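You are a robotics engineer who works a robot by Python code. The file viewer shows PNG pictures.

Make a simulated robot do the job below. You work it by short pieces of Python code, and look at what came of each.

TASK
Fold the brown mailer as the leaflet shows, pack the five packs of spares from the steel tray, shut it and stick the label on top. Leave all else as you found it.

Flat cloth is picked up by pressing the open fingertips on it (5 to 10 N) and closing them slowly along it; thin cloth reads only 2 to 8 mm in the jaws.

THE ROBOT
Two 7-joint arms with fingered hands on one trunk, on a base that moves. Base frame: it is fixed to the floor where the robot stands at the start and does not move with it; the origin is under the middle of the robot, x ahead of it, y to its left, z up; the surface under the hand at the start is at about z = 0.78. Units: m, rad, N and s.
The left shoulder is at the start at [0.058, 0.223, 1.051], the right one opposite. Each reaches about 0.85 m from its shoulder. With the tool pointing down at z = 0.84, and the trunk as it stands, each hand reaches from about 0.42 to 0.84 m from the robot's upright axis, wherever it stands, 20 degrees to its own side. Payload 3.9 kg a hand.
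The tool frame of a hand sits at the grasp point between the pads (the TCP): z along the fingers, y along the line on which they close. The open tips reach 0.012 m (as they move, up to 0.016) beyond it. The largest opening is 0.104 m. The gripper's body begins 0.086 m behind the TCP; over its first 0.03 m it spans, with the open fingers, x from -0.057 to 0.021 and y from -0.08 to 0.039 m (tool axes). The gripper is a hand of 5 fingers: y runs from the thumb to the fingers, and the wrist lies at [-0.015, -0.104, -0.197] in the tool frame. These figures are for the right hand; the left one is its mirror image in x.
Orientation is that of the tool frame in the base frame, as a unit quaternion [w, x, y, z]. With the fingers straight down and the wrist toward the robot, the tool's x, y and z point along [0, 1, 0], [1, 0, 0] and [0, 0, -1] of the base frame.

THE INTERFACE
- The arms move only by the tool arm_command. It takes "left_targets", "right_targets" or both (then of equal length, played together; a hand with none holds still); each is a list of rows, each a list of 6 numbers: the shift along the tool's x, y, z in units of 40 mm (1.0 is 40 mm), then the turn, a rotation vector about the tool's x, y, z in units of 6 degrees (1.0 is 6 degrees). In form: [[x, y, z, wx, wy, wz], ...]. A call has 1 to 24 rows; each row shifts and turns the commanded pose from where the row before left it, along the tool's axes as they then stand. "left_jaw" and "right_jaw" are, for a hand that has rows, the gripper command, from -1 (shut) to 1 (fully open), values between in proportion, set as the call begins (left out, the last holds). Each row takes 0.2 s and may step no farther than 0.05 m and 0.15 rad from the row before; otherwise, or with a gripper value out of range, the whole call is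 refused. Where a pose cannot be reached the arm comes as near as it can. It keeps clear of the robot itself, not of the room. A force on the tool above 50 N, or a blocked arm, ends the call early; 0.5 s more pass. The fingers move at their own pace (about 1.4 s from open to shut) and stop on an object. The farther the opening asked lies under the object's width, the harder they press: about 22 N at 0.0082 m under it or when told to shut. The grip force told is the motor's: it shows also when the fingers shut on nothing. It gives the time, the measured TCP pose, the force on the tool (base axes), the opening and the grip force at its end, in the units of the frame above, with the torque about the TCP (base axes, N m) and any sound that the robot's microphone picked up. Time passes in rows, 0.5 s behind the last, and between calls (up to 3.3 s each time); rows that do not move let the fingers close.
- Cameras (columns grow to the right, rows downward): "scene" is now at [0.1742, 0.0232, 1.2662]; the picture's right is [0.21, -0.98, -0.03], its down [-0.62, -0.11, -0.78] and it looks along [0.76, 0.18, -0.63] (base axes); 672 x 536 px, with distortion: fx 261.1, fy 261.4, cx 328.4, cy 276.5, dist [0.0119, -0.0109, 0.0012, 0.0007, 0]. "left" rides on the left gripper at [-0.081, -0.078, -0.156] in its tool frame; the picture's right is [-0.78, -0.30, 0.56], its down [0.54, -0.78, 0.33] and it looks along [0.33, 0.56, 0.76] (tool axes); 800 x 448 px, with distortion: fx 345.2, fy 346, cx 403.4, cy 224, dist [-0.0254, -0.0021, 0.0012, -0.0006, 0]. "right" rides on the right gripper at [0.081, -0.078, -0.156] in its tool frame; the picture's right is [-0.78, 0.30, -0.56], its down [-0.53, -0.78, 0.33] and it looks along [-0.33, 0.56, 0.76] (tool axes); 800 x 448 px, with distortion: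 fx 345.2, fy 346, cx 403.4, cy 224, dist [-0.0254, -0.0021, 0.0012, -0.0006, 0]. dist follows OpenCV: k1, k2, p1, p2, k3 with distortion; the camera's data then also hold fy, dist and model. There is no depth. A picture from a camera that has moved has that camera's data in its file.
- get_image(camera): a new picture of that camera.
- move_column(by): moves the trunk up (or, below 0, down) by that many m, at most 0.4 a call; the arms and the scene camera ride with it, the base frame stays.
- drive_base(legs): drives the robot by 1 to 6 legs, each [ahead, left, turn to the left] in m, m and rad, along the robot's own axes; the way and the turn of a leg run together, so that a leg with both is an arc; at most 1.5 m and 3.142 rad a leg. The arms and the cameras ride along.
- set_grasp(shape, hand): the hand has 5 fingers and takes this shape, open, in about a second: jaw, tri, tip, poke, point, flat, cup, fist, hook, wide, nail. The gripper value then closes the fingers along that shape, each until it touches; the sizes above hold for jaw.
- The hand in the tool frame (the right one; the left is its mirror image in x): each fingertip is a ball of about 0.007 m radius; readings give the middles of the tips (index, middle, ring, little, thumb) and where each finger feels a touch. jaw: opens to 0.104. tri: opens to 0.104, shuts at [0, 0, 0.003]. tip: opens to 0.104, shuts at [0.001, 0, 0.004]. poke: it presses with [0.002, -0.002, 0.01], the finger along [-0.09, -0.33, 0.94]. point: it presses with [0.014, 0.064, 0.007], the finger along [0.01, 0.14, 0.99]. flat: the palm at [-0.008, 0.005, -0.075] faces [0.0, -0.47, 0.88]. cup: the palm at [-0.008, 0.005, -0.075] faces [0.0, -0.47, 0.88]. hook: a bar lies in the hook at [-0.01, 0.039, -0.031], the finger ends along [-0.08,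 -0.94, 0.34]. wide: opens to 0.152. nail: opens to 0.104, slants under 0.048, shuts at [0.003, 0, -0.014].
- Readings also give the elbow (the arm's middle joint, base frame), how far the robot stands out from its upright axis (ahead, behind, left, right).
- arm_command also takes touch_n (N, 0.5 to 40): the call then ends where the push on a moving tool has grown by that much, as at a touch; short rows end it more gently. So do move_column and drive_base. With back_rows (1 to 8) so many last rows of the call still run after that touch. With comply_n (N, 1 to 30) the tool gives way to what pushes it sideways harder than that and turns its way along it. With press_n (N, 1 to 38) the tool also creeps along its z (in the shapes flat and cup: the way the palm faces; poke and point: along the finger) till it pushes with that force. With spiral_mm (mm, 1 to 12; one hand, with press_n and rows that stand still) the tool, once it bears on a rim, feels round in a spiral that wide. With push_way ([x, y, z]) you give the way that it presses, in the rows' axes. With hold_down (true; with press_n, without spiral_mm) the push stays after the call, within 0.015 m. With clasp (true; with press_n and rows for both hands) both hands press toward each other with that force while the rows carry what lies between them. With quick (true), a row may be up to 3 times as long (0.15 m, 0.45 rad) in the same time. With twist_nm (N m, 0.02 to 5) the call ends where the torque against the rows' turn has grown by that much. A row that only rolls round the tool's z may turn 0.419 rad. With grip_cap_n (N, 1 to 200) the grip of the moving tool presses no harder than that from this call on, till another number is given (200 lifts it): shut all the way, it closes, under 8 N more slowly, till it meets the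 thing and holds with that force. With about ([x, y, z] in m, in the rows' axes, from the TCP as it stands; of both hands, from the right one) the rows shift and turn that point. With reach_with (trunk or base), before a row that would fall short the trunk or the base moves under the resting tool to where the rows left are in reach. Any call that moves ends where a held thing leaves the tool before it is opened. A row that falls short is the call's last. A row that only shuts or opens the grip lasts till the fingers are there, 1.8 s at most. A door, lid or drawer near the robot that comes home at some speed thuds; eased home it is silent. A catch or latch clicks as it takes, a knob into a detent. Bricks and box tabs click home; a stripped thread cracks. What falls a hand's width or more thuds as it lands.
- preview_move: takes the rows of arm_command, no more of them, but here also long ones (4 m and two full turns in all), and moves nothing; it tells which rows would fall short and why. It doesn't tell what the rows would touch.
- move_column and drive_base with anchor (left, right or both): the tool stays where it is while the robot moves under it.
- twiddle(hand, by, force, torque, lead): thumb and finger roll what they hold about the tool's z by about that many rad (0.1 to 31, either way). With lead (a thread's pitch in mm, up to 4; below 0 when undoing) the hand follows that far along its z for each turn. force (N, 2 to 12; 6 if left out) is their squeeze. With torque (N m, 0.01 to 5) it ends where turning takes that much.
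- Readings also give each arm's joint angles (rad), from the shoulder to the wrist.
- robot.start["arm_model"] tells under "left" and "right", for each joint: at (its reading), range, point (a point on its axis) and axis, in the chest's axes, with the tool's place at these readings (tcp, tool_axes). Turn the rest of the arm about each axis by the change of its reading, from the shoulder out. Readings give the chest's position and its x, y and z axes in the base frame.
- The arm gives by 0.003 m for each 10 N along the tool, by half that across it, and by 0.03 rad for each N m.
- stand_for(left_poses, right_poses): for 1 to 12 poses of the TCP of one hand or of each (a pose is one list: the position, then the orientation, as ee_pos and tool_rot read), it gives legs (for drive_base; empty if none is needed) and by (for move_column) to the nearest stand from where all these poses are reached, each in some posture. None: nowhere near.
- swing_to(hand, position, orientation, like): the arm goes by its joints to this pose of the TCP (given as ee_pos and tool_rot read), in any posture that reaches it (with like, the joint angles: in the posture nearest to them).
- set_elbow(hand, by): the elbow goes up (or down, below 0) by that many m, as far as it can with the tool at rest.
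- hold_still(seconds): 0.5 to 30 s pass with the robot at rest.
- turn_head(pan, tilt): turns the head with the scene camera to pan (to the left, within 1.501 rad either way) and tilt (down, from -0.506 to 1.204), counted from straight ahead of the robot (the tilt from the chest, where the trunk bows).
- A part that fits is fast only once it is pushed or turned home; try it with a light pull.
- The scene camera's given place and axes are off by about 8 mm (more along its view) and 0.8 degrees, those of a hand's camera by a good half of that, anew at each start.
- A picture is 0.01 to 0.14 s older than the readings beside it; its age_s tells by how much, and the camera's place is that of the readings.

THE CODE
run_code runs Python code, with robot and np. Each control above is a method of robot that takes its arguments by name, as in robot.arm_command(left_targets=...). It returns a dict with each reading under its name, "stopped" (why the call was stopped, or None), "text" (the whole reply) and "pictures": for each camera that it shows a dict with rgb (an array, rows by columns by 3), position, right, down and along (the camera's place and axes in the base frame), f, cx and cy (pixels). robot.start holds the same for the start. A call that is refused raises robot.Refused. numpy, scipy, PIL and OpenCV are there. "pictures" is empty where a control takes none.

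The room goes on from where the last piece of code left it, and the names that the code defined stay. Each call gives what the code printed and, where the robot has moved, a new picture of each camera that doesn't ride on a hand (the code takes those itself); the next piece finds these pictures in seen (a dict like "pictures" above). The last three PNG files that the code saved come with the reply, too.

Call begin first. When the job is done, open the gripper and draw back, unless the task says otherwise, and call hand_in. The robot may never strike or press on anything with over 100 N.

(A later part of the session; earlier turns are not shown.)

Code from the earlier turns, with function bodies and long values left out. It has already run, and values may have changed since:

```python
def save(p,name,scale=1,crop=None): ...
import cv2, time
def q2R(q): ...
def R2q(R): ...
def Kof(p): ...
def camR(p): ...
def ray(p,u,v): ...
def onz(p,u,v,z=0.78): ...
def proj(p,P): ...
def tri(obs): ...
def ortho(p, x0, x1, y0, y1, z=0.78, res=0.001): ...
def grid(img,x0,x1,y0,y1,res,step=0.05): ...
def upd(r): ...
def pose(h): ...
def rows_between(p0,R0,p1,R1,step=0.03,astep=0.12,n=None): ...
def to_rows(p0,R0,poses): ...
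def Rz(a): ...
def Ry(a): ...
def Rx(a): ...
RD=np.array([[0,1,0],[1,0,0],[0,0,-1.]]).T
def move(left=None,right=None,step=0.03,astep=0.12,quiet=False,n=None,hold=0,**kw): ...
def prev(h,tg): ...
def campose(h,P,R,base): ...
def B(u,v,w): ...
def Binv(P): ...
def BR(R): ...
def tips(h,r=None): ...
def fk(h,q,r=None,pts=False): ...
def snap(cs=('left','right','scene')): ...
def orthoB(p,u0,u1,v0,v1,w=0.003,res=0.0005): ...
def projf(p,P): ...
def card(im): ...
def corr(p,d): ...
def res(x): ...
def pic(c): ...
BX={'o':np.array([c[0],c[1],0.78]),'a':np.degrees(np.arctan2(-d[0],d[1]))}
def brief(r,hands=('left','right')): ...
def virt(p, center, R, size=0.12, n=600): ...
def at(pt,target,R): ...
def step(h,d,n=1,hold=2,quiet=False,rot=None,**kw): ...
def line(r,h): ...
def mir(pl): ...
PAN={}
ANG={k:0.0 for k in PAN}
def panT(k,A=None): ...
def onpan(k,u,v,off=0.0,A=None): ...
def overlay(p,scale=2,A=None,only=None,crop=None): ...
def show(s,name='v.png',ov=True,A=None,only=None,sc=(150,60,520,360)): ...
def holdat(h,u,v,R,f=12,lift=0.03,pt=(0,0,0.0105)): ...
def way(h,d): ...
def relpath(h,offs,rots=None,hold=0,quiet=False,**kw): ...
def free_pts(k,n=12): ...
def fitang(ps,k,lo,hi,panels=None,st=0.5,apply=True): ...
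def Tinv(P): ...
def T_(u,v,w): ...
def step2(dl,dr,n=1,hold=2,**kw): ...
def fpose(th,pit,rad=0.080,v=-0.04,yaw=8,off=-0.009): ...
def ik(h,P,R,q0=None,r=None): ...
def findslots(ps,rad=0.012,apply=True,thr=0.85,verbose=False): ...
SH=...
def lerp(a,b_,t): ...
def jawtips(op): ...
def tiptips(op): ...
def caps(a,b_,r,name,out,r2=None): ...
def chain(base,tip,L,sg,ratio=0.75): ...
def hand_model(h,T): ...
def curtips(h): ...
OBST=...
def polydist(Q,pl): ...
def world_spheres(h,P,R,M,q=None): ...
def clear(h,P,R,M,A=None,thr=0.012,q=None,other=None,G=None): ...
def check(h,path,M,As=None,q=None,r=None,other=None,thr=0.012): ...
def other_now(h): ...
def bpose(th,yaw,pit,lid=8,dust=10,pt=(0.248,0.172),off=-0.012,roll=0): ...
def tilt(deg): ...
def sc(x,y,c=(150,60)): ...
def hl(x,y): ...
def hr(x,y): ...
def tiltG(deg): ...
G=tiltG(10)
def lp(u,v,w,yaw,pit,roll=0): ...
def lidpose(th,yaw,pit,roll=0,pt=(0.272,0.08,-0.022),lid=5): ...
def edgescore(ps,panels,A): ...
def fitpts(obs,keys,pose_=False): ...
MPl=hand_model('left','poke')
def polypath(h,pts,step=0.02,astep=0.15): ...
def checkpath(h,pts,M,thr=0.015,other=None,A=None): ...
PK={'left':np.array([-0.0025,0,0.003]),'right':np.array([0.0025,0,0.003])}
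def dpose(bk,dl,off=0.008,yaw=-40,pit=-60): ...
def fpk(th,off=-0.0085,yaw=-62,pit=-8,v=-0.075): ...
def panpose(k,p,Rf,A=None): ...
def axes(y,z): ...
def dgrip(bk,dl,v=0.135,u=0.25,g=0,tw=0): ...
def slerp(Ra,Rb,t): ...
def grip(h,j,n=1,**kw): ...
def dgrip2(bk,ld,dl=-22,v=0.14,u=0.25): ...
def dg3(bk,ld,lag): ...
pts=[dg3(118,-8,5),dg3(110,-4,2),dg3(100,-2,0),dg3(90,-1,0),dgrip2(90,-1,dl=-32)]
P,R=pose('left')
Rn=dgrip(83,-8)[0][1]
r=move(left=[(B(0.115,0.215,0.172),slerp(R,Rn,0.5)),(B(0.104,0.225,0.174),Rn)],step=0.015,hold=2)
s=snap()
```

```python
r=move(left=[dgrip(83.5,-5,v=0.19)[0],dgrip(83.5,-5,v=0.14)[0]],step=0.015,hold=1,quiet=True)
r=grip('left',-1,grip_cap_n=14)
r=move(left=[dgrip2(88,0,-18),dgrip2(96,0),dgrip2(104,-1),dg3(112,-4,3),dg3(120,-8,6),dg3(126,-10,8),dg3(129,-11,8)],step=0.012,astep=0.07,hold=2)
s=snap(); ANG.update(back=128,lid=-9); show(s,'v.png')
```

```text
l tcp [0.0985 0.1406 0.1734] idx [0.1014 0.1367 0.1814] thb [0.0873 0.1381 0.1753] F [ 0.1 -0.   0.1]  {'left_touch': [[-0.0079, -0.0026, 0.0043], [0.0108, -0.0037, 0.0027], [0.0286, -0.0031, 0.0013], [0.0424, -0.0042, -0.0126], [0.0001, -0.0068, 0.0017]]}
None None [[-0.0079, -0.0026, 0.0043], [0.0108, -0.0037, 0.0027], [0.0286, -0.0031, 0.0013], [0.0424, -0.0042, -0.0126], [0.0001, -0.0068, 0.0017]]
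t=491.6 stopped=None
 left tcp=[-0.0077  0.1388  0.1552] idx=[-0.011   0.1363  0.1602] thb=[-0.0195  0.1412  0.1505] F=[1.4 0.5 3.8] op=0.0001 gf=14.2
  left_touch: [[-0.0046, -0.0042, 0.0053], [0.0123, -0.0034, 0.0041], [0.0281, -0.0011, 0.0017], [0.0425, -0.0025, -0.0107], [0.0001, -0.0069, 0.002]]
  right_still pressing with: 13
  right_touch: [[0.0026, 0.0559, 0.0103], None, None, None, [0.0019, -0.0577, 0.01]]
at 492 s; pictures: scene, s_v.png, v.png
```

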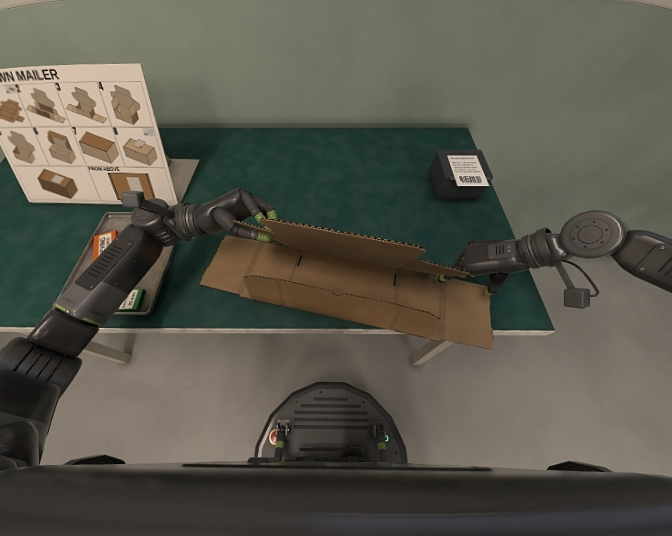

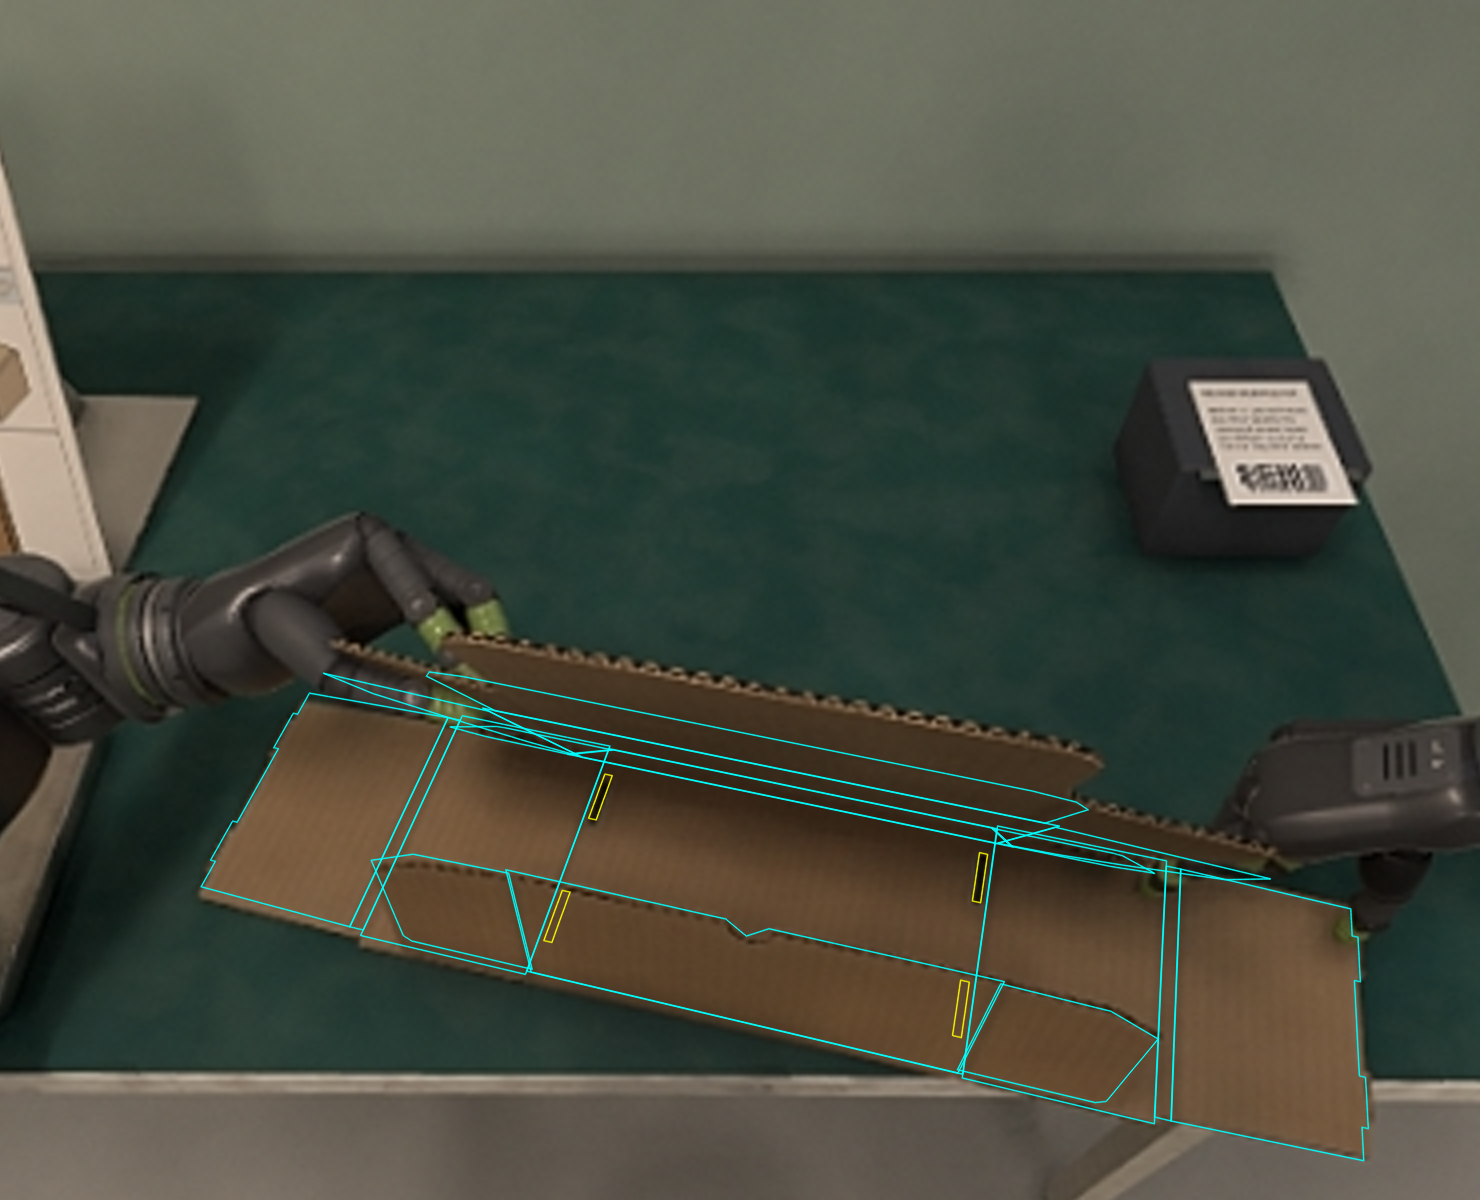

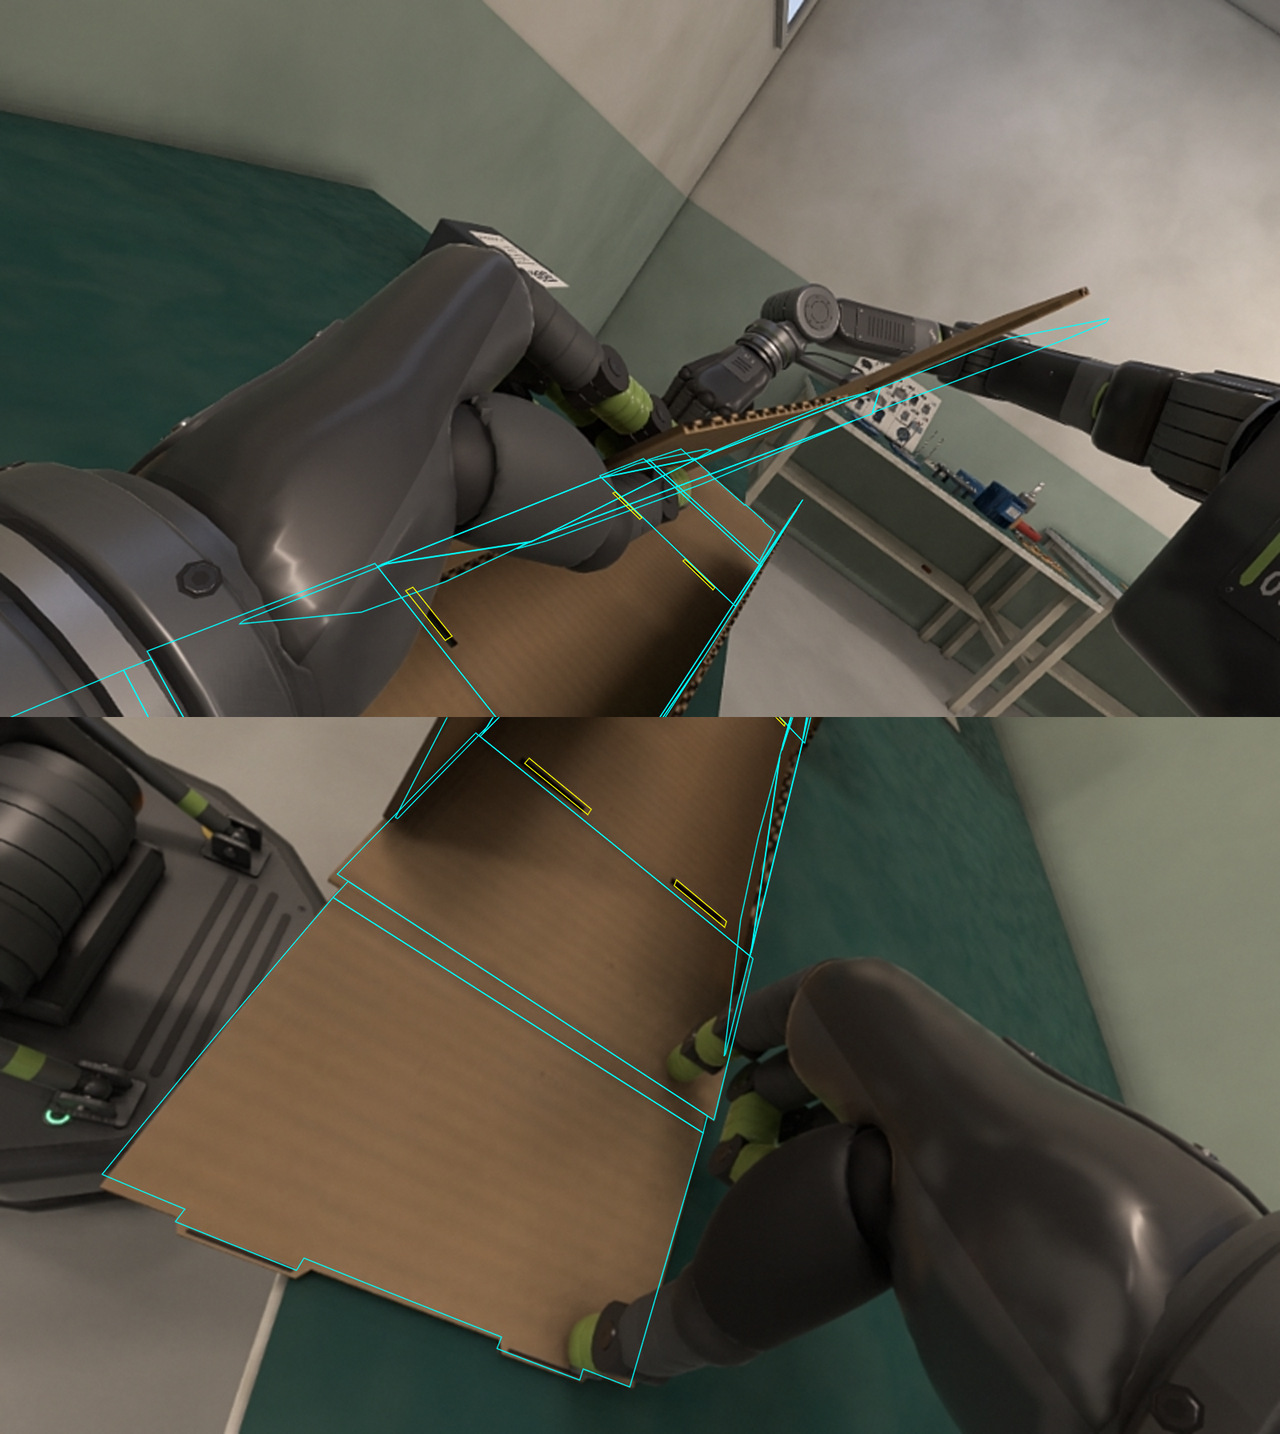

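```python
old=dict(o=BX['o'].copy(),a=BX['a'])
print(findslots(s,rad=0.009,thr=0.88,verbose=True)); print(old,BX)
P,R=dg3(130,-11,8); print(Binv(P),Binv(pose('left')[0]))
r=move(left=[(P+np.array([0,0,-0.003]),R)],step=0.004,astep=0.05,hold=2)
s=snap(); ANG.update(back=128,lid=-10); show(s,'v.png')
```

```text
too few slots [] []
None
{'o': array([0.41401012, 0.21761372, 0.78      ]), 'a': np.float64(-23.354528429857584)} {'o': array([0.41401012, 0.21761372, 0.78      ]), 'a': np.float64(-23.354528429857584)}
[-0.01159427  0.13684785  0.15125302] [-0.00766924  0.1388196   0.1552    ]
t=492.8 stopped=None
 left tcp=[-0.0121  0.1372  0.1498] idx=[-0.0154  0.1348  0.1548] thb=[-0.0247  0.1393  0.1449] F=[-1.7  3.8  7.6] op=0.0001 gf=14.0
  left_touch: [[-0.0058, -0.0041, 0.0037], [0.0121, -0.0031, 0.0028], [0.0284, -0.0017, 0.0008], [0.0431, -0.0024, -0.0102], [-0.0015, -0.0078, 0.0019]]
  right_still pressing with: 13
  right_touch: [[0.0035, 0.0564, 0.0099], None, None, None, [0.002, -0.0584, 0.0103]]
at 493 s; pictures: scene, s_v.png, v.png
```

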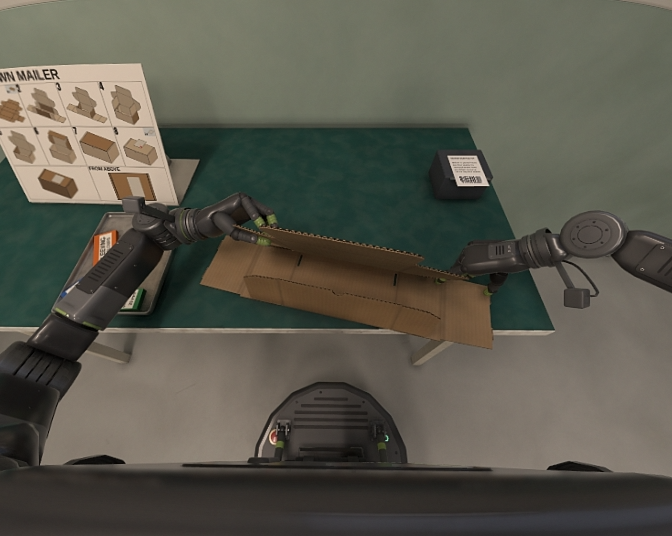

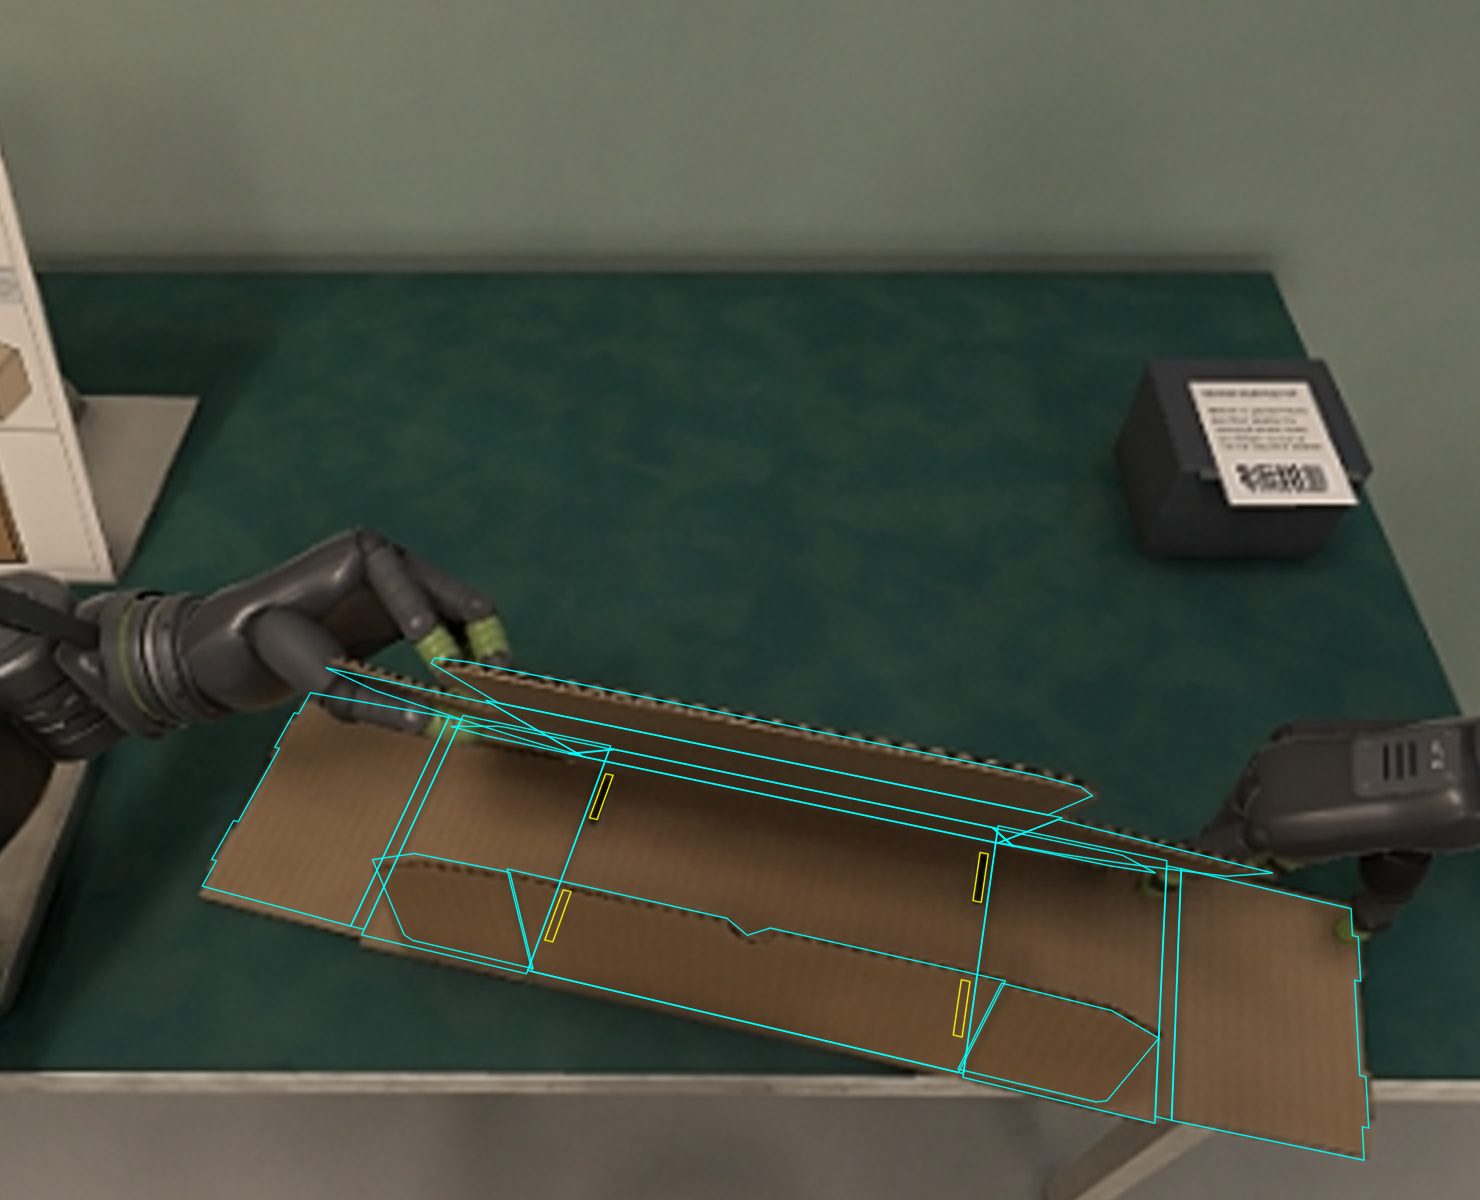

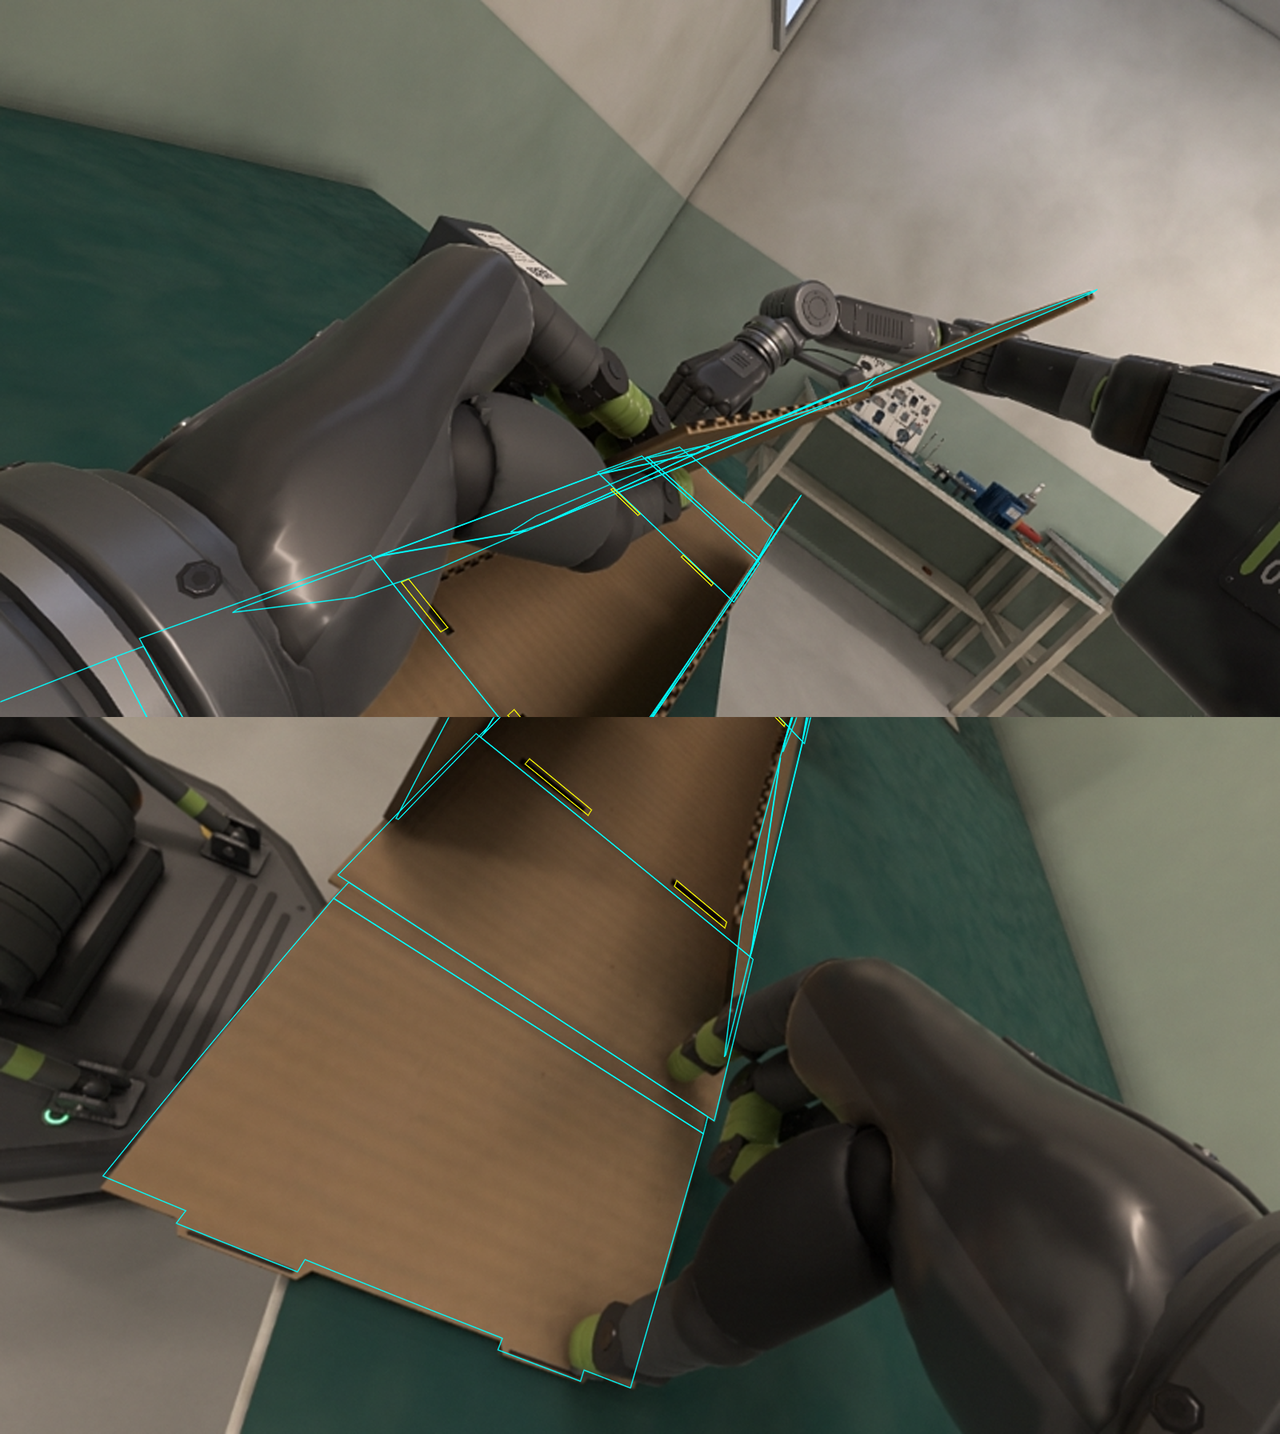

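```python
pts=[dg3(122,-8,6),dg3(112,-4,2),dg3(102,-2,0),dgrip2(92,-1,dl=-28),dgrip2(92,-1,dl=-12)]
r=move(left=pts,step=0.012,astep=0.07,hold=1)
r=grip('left',0.1)
P,R=pose('left')
r=move(left=[(P+BR(np.eye(3))@np.array([0.003,0.085,0]),R)],step=0.02,hold=2)
s=snap()
print(findslots(s,rad=0.009,thr=0.88))
ANG.update(back=88,lid=0,dL=-3)
print(fitang(s,'back',80,98,['back','ebL','ebR','lid','tuck','dR'])); print(fitang(s,'lid',-10,5,['lid','tuck','dR'])); print(fitang(s,'dL',-30,10,['dL'])); print(fitang(s,'front',85,105,['front','efL','efR']))
show(s,'v.png')
```

```text
t=496.2 stopped=None
 left tcp=[0.079  0.1396 0.1733] idx=[0.081  0.1346 0.1803] thb=[0.0688 0.1393 0.1742] F=[0.4 5.  3.9] op=0.0002 gf=13.8
  left_touch: [[-0.0068, -0.0021, 0.0035], [0.0103, -0.0023, 0.0027], [0.0266, -0.0031, -0.0001], [0.0423, -0.0041, -0.0117], [-0.001, -0.0055, 0.0019]]
  right_still pressing with: 13
  right_touch: [[0.0034, 0.0556, 0.0094], None, None, None, [0.0027, -0.058, 0.0097]]
l tcp [0.0786 0.1399 0.1737] idx [0.1132 0.1289 0.1796] thb [0.0418 0.1454 0.1739] F [-0.2  0.5  0.2]  {}
None None None
t=500.5 stopped=None
 left tcp=[0.0819 0.2209 0.1731] idx=[0.1166 0.2098 0.179 ] thb=[0.0452 0.2264 0.1733] F=[ 0.1 -0.  -0.1] op=0.0560 gf=0.1
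  right_still pressing with: 13
  right_touch: [[0.0029, 0.0559, 0.01], None, None, None, [0.0034, -0.0585, 0.0103]]
slots 4 shift [-0.0026 -0.0006] turn 0.71 res 0.001
None
back -> 91.0 score 104.7 median 54.0
91.0
lid -> -0.5 score 65.4 median 37.1
-0.5
dL -> -3.5 score 22.1 median 6.5
-3.5
front -> 98.5 score 33.7 median 17.8
98.5
at 501 s; pictures: scene, s_v.png, v.png
```

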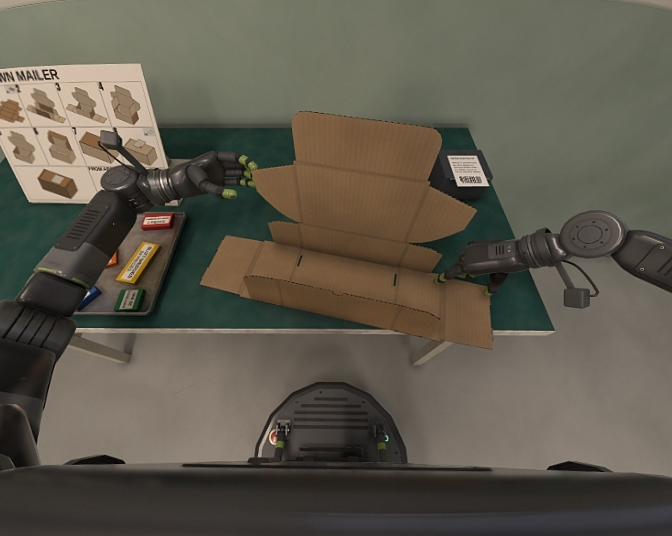

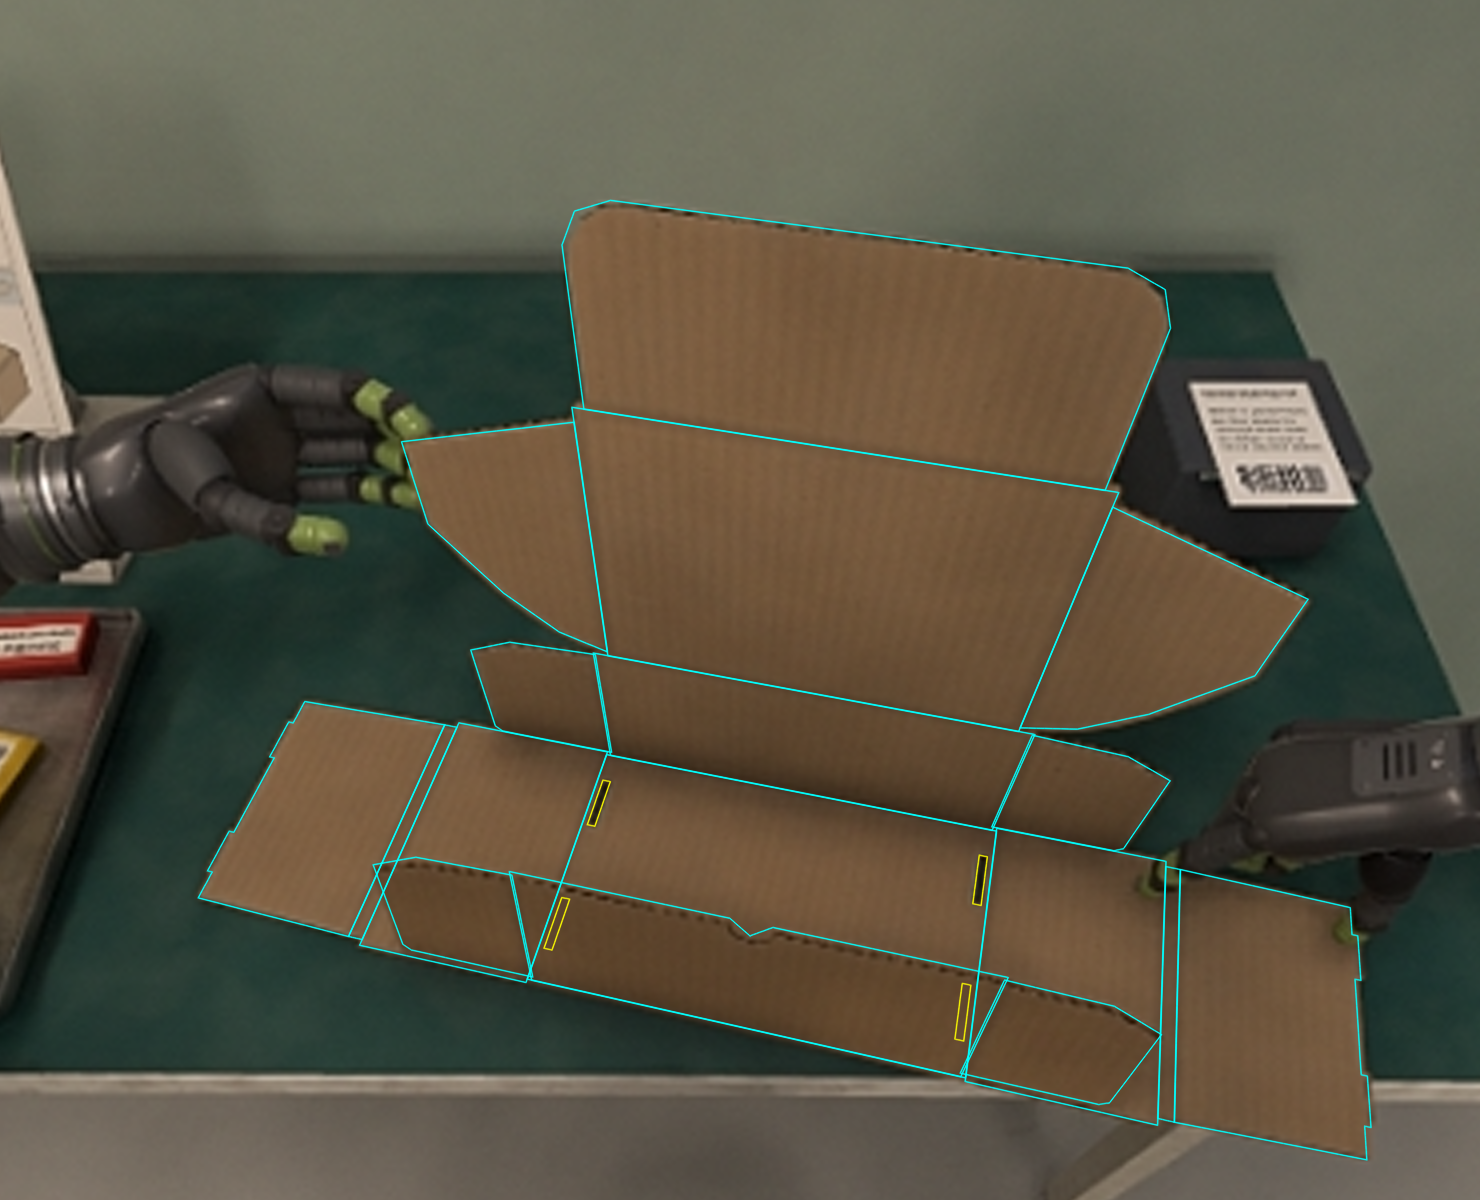

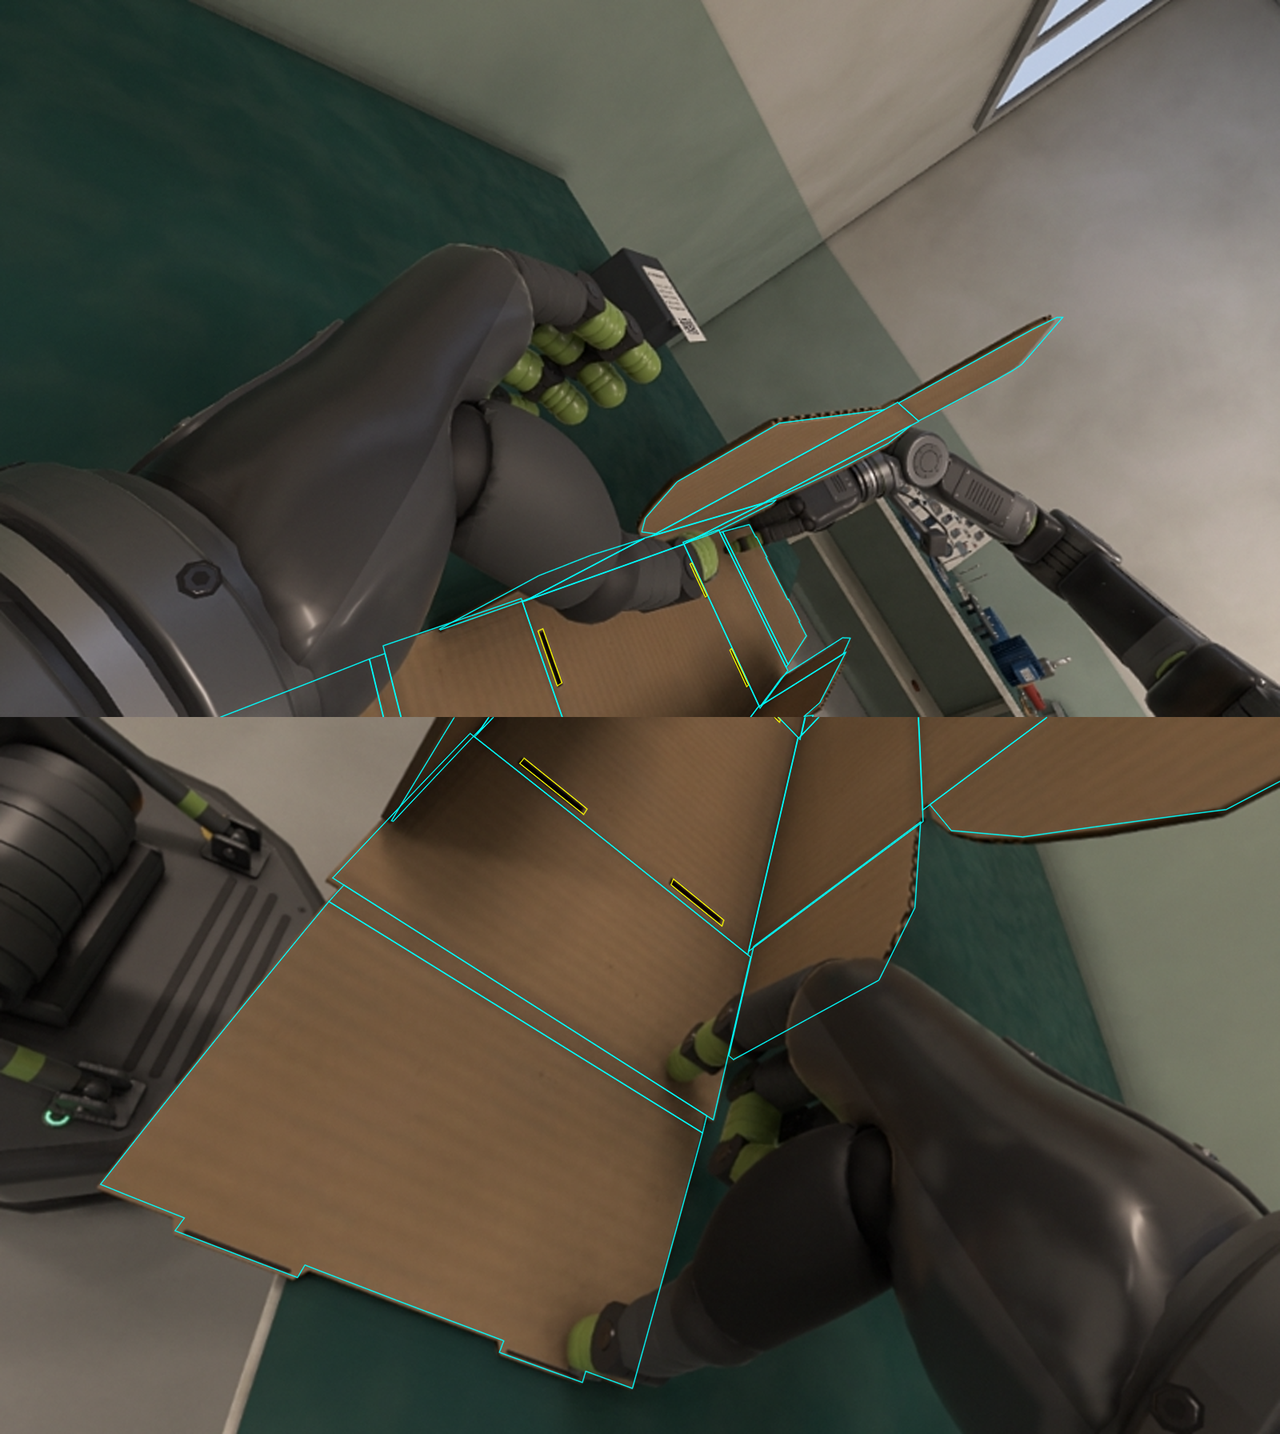

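```python
ANG['front']=96.5; ANG['back']=90.5
def mc(h,P,R,M,A=None,ign=(),q=None,other=None,thr=0.04):
    t=clear(h,P,R,M,A=A,thr=thr,q=q,other=other)
    best=(thr*1000,'')
    for e in t.split():
        nm,d=e.rsplit(':',1); d=float(d)
        if any(i in nm for i in ign): continue
        if d<best[0]: best=(d,nm)
    return best
def earpose(h,k,th,yaw,pit,rad=0.058,hh=0.035,off=-0.009,roll=0,wall=None):
    A=dict(ANG); A[k]=th
    wk='front' if k[1]=='f' else 'back'
    if wall is not None: A[wk]=wall
    elif th>30: A[wk]=min(A[wk],92.8)
    su=-1 if k[1]=='f' else 1; sv=1 if k[2]=='L' else -1
    c=onpan(k,su*(0.0755+hh),sv*(0.114+rad),off,A)
    R=BR(Rz(yaw)@Ry(pit)@RD@Rz(roll))
    return (at(PK[h],B(*c),R),R),A
print(earpose('left','efL',0,-90,-40)[0], Binv(earpose('left','efL',0,-90,-40)[0][0]))
import time
t0=time.time()
for k in ('efL','ebL'):
  for yaw in (-50,-70,-90,-105):
    for pit in (-25,-40,-55):
        q=None; worst=(99,''); ike=0
        for th in (0,30,60,90,110,130):
            (P,R),A=earpose('left',k,th,yaw,pit)
            if k=='ebL': A['efL']=93
            q,e1,e2=ik('left',P,R,q); ike=max(ike,e1)
            m=mc('left',P,R,MPl,A,ign=('index3/'+k,),q=q)
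            if m[0]<worst[0]: worst=(m[0],m[1],th)
        print(k,yaw,pit,worst,round(ike,4))
print(time.time()-t0)
```

```text
Traceback (most recent call last):
  File "code97", line 19, in <module>
    print(earpose('left','efL',0,-90,-40)[0], Binv(earpose('left','efL',0,-90,-40)[0][0]))
                                              ~~~~^^^^^^^^^^^^^^^^^^^^^^^^^^^^^^^^^^^^^^^
  File "code12", line 4, in Binv
    def Binv(P): return Rz(-BX['a'])@(np.array(P,float)-BX['o'])
                                      ~~~~~~~~^^^^^^^^^
ValueError: setting an array element with a sequence. The requested array has an inhomogeneous shape after 2 dimensions. The detected shape was (2, 3) + inhomogeneous part.
at 501 s; pictures: none, as the robot has not moved
```

```python
def earpose(h,k,th,yaw,pit,rad=0.058,hh=0.035,off=-0.009,roll=0,wall=None):
    A=dict(ANG); A[k]=th
    wk='front' if k[1]=='f' else 'back'
    if wall is not None: A[wk]=wall
    elif th>30: A[wk]=min(A[wk],92.8)
    su=-1 if k[1]=='f' else 1; sv=1 if k[2]=='L' else -1
    c=onpan(k,su*(0.0755+hh),sv*(0.114+rad),off,A)
    R=BR(Rz(yaw)@Ry(pit)@RD@Rz(roll))
    return (B(*c)-R@PK[h],R),A
print(Binv(earpose('left','efL',0,-90,-40)[0][0]))
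import time
t0=time.time()
for k in ('efL','ebL'):
  for yaw in (-50,-70,-90,-105):
    for pit in (-25,-40,-55):
        q=None; worst=(99,''); ike=0
        for th in (0,30,60,90,110,130):
            (P,R),A=earpose('left',k,th,yaw,pit)
            if k=='ebL': A['efL']=93
            q,e1,e2=ik('left',P,R,q); ike=max(ike,e1)
            m=mc('left',P,R,MPl,A,ign=('index3/'+k,),q=q)
            if m[0]<worst[0]: worst=(m[0],m[1],th)
        print(k,yaw,pit,worst,round(ike,4))
print(time.time()-t0)
```

```text
[-0.07798003  0.17392836  0.04009198]
efL -50 -25 (-9.0, 'middle2/efL', 30) 0.0
efL -50 -40 (-7.0, 'middle1/efL', 0) 0.0
efL -50 -55 (-10.0, 'wrist/tray', 30) 0.0
efL -70 -25 (-10.0, 'middle1/efL', 0) 0.0
efL -70 -40 (-8.0, 'middle1/efL', 0) 0.0
efL -70 -55 (-18.0, 'wrist/tray', 30) 0.0
efL -90 -25 (-9.0, 'middle2/efL', 30) 0.0
efL -90 -40 (-9.0, 'middle1/efL', 30) 0.0
efL -90 -55 (-15.0, 'wrist/tray', 30) 0.0
efL -105 -25 (-10.0, 'middle1/efL', 30) 0.0
efL -105 -40 (-9.0, 'middle2/efL', 0) 0.0
efL -105 -55 (-9.0, 'middle1/efL', 0) 0.0
ebL -50 -25 (-10.0, 'middle1/ebL', 130) 0.0
ebL -50 -40 (-10.0, 'thumb2/efL', 130) 0.0
ebL -50 -55 (-9.0, 'index2/ebL', 0) 0.0
ebL -70 -25 (-10.0, 'middle1/ebL', 110) 0.0
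ebL -70 -40 (-9.0, 'index1/ebL', 0) 0.0
ebL -70 -55 (-8.0, 'index2/ebL', 0) 0.0
ebL -90 -25 (-12.0, 'palm/dL', 130) 0.0
ebL -90 -40 (-11.0, 'palm/dL', 130) 0.0
ebL -90 -55 (-5.0, 'ring1/ebL', 130) 0.0
ebL -105 -25 (-19.0, 'wrist/dL', 130) 0.0
ebL -105 -40 (-15.0, 'palm/dL', 110) 0.0001
ebL -105 -55 (-9.0, 'little2/ebL', 130) 0.0132
6.584880113601685
at 501 s; pictures: none, as the robot has not moved
```

```python
print(SH['poke'])
W=world_spheres('left',np.zeros(3),np.eye(3),MPl)
print([type(x) for x in W],[np.shape(x) for x in W])
C_,r_,n_=MPl[0],MPl[1],MPl[2]
last=None
for c,rr,nm in zip(C_,r_,n_):
    if nm!=last: print(nm,np.round(c,3),round(float(rr),4))
    last=nm
print(OBST)
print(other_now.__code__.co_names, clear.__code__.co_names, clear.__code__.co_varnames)
```

```text
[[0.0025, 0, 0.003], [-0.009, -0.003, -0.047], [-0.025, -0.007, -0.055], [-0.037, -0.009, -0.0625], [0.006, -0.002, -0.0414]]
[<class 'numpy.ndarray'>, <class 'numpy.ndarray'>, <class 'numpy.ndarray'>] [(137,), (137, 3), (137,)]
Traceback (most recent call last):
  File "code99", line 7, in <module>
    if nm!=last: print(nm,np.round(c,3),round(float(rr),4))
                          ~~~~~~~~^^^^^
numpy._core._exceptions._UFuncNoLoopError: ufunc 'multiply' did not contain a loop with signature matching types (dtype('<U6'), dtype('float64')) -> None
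at 501 s; pictures: none, as the robot has not moved
```

```python
n_,C_,r_=MPl
last=None
for c,rr,nm in zip(C_,r_,n_):
    if nm!=last: print(nm,np.round(c,3),round(float(rr),4),end=' | ')
    last=nm
print(); print(OBST)
def polyd(xy,poly):
    p=np.array(poly,float); a=p; b=np.roll(p,-1,0); ab=b-a
    ap=xy[:,None,:]-a[None]; t=np.clip((ap*ab).sum(2)/(ab*ab).sum(1),0,1)
    d=np.linalg.norm(ap-t[...,None]*ab,axis=2).min(1)
    cond=((a[None,:,1]>xy[:,None,1])!=(b[None,:,1]>xy[:,None,1]))&(xy[:,None,0]<ab[None,:,0]*(xy[:,None,1]-a[None,:,1])/(ab[None,:,1]+1e-12)+a[None,:,0])
    ins=cond.sum(1)%2==1
    return np.where(ins,0,d)
def geo(A): return {k:panT(k,A) for k in PAN}
def fastc(P,R,M,G,ign=(),extra=None):
    n,C,rr=M
    X=(C@R.T+P-BX['o'])@Rz(-BX['a']).T
    best=(np.min(X[:,2]-rr-0.001),n[np.argmin(X[:,2]-rr)]+'/table')
    for k,(Rk,tk) in G.items():
        Y=(X-tk)@Rk
        d=np.hypot(polyd(Y[:,:2],PAN[k][3]),Y[:,2])-rr-0.0012
        for (nm,kk) in ign:
            if kk==k or kk=='*': d=np.where(np.char.startswith(n,nm),9,d)
        i=np.argmin(d)
        if d[i]<best[0]: best=(d[i],n[i]+'/'+k)
    if extra is not None:
        Xw=C@R.T+P
        D=np.linalg.norm(Xw[:,None]-extra[1][None],axis=2)-rr[:,None]-extra[2][None]
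        i,j=np.unravel_index(np.argmin(D),D.shape)
        if D[i,j]<best[0]: best=(D[i,j],n[i]+'/other_'+extra[0][j])
    return best
t0=time.time()
for k in ('efL','ebL'):
  for hh in (0.04,0.06):
    for th in (0,45,90,130):
        res=[]
        for yaw in (0,-25,-50,-75,-100,-125):
            for pit in (-10,-30,-50):
                (P,R),A=earpose('left',k,th,yaw,pit,hh=hh)
                if k=='ebL': A['efL']=93
                if not res: G=geo(A)
                m=fastc(P,R,MPl,G,ign=[('index3',k)]); res.append((round(m[0]*1000),yaw,pit,str(m[1])))
        res.sort(reverse=True); print(k,hh,th,res[:5])
print(time.time()-t0)
```

```text
index1 [-0.011  0.027 -0.087] 0.009 | index2 [-0.006  0.018 -0.037] 0.008 | index3 [-0.004  0.008 -0.012] 0.0072 | middle1 [ 0.01   0.029 -0.086] 0.009 | middle2 [ 0.009  0.033 -0.03 ] 0.008 | middle3 [ 0.009  0.004 -0.03 ] 0.0072 | ring1 [ 0.029  0.026 -0.088] 0.009 | ring2 [ 0.026  0.025 -0.038] 0.008 | ring3 [ 0.024 -0.002 -0.039] 0.0072 | little1 [ 0.047  0.016 -0.093] 0.009 | little2 [ 0.039  0.021 -0.05 ] 0.008 | little3 [ 0.035 -0.002 -0.049] 0.0072 | thumb1 [-0.003 -0.026 -0.106] 0.015 | thumb2 [-0.005 -0.04  -0.056] 0.01 | thumb3 [-0.006 -0.019 -0.025] 0.0085 | palm [-0.009  0.022 -0.092] 0.015 | wrist [ 0.015 -0.06  -0.14 ] 0.033 | cam [-0.02  -0.085 -0.17 ] 0.01 | 
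{'dispenser': ((0.365, 0.476), (-0.405, -0.285), (0, 0.075)), 'label': ((0.334, 0.45), (-0.385, -0.306), (0.073, 0.077)), 'tray': ((0.015, 0.295), (0.375, 0.61), (0, 0.03)), 'table': ((0, 0.7), (-0.47, 1.2), (-0.03, 0.0007)), 'wall': ((0.7, 0.9), (-2, 2), (-1, 2)), 'leaflet0': ((0.325, 0.53), (0.41, 0.92), (0.0, 0.055)), 'leaflet1': ((0.34900000000000003, 0.53), (0.41, 0.92), (0.045, 0.09999999999999999)), 'leaflet2': ((0.373, 0.53), (0.41, 0.92), (0.09, 0.14500000000000002)), 'leaflet3': ((0.397, 0.53), (0.41, 0.92), (0.135, 0.19)), 'leaflet4': ((0.42100000000000004, 0.53), (0.41, 0.92), (0.18, 0.235)), 'leaflet5': ((0.445, 0.53), (0.41, 0.92), (0.22499999999999998, 0.28))}
efL 0.04 0 [(6, 0, -50, 'index2/efL'), (3, -25, -50, 'middle1/efL'), (-1, -50, -50, 'middle1/efL'), (-4, 0, -30, 'middle1/efL'), (-6, -75, -50, 'middle2/efL')]
efL 0.04 45 [(4, -25, -50, 'index2/efL'), (3, -50, -50, 'middle1/efL'), (2, 0, -50, 'index2/efL'), (-1, -75, -50, 'middle1/efL'), (-2, 0, -30, 'index2/efL')]
efL 0.04 90 [(3, -75, -50, 'index2/efL'), (2, -50, -50, 'index2/efL'), (1, -100, -50, 'middle1/efL'), (-1, -25, -50, 'index2/efL'), (-3, -50, -30, 'index2/efL')]
efL 0.04 130 [(2, -100, -50, 'index2/efL'), (0, -75, -50, 'index2/efL'), (-3, -100, -30, 'middle1/efL'), (-5, -50, -50, 'index1/efL'), (-5, -75, -30, 'index1/efL')]
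efL 0.06 0 [(6, 0, -50, 'index2/efL'), (6, -25, -50, 'index2/efL'), (5, -50, -50, 'index2/efL'), (3, -75, -50, 'index2/efL'), (1, -25, -30, 'index2/efL')]
efL 0.06 45 [(5, -50, -50, 'index2/efL'), (5, -75, -50, 'index2/efL'), (4, -25, -50, 'index2/efL'), (3, -100, -50, 'index2/efL'), (2, 0, -50, 'index2/efL')]
efL 0.06 90 [(4, -100, -50, 'index2/efL'), (3, -75, -50, 'index2/efL'), (2, -50, -50, 'index2/efL'), (-1, -25, -50, 'index2/efL'), (-1, -100, -30, 'index2/efL')]
efL 0.06 130 [(2, -100, -50, 'index2/efL'), (0, -75, -50, 'index2/efL'), (-3, -100, -30, 'index2/efL'), (-4, 0, -10, 'thumb1/front'), (-4, -50, -50, 'index2/efL')]
ebL 0.04 0 [(0, -125, -50, 'index2/ebL'), (-2, -100, -50, 'index2/ebL'), (-3, -125, -30, 'index1/ebL'), (-6, -100, -30, 'index1/ebL'), (-8, 0, -30, 'index1/ebL')]
ebL 0.04 45 [(4, -125, -50, 'middle1/ebL'), (2, -100, -50, 'index2/ebL'), (0, -75, -50, 'index2/ebL'), (-4, -50, -50, 'index2/ebL'), (-4, -75, -30, 'index1/ebL')]
ebL 0.04 90 [(3, -75, -50, 'index2/ebL'), (2, -50, -50, 'index2/ebL'), (-1, -25, -50, 'index2/ebL'), (-1, -100, -50, 'middle1/ebL'), (-5, -25, -30, 'index1/ebL')]
ebL 0.04 130 [(-4, -75, -50, 'middle1/ebL'), (-5, 0, -30, 'ring2/efL'), (-9, -25, -10, 'index2/ebL'), (-9, -50, -10, 'index2/ebL'), (-9, -50, -30, 'middle2/ebL')]
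ebL 0.06 0 [(0, -125, -50, 'index2/ebL'), (-2, -100, -50, 'index2/ebL'), (-3, -125, -30, 'index2/ebL'), (-4, 0, -30, 'index2/ebL'), (-4, -25, -30, 'index2/ebL')]
ebL 0.06 45 [(2, -100, -50, 'index2/ebL'), (1, 0, -10, 'index2/ebL'), (1, -125, -50, 'ring1/dL'), (0, -75, -50, 'index2/ebL'), (-2, -25, -10, 'index2/ebL')]
ebL 0.06 90 [(3, -75, -50, 'index2/ebL'), (2, -50, -50, 'index2/ebL'), (-1, -25, -50, 'index2/ebL'), (-2, -75, -30, 'index2/ebL'), (-3, -25, -30, 'index2/ebL')]
ebL 0.06 130 [(-2, -75, -30, 'thumb2/efL'), (-3, 0, -30, 'index2/ebL'), (-4, -75, -50, 'thumb2/efL'), (-8, 0, -10, 'index2/ebL'), (-8, -50, -30, 'thumb2/efL')]
1.1168265342712402
at 501 s; pictures: none, as the robot has not moved
```

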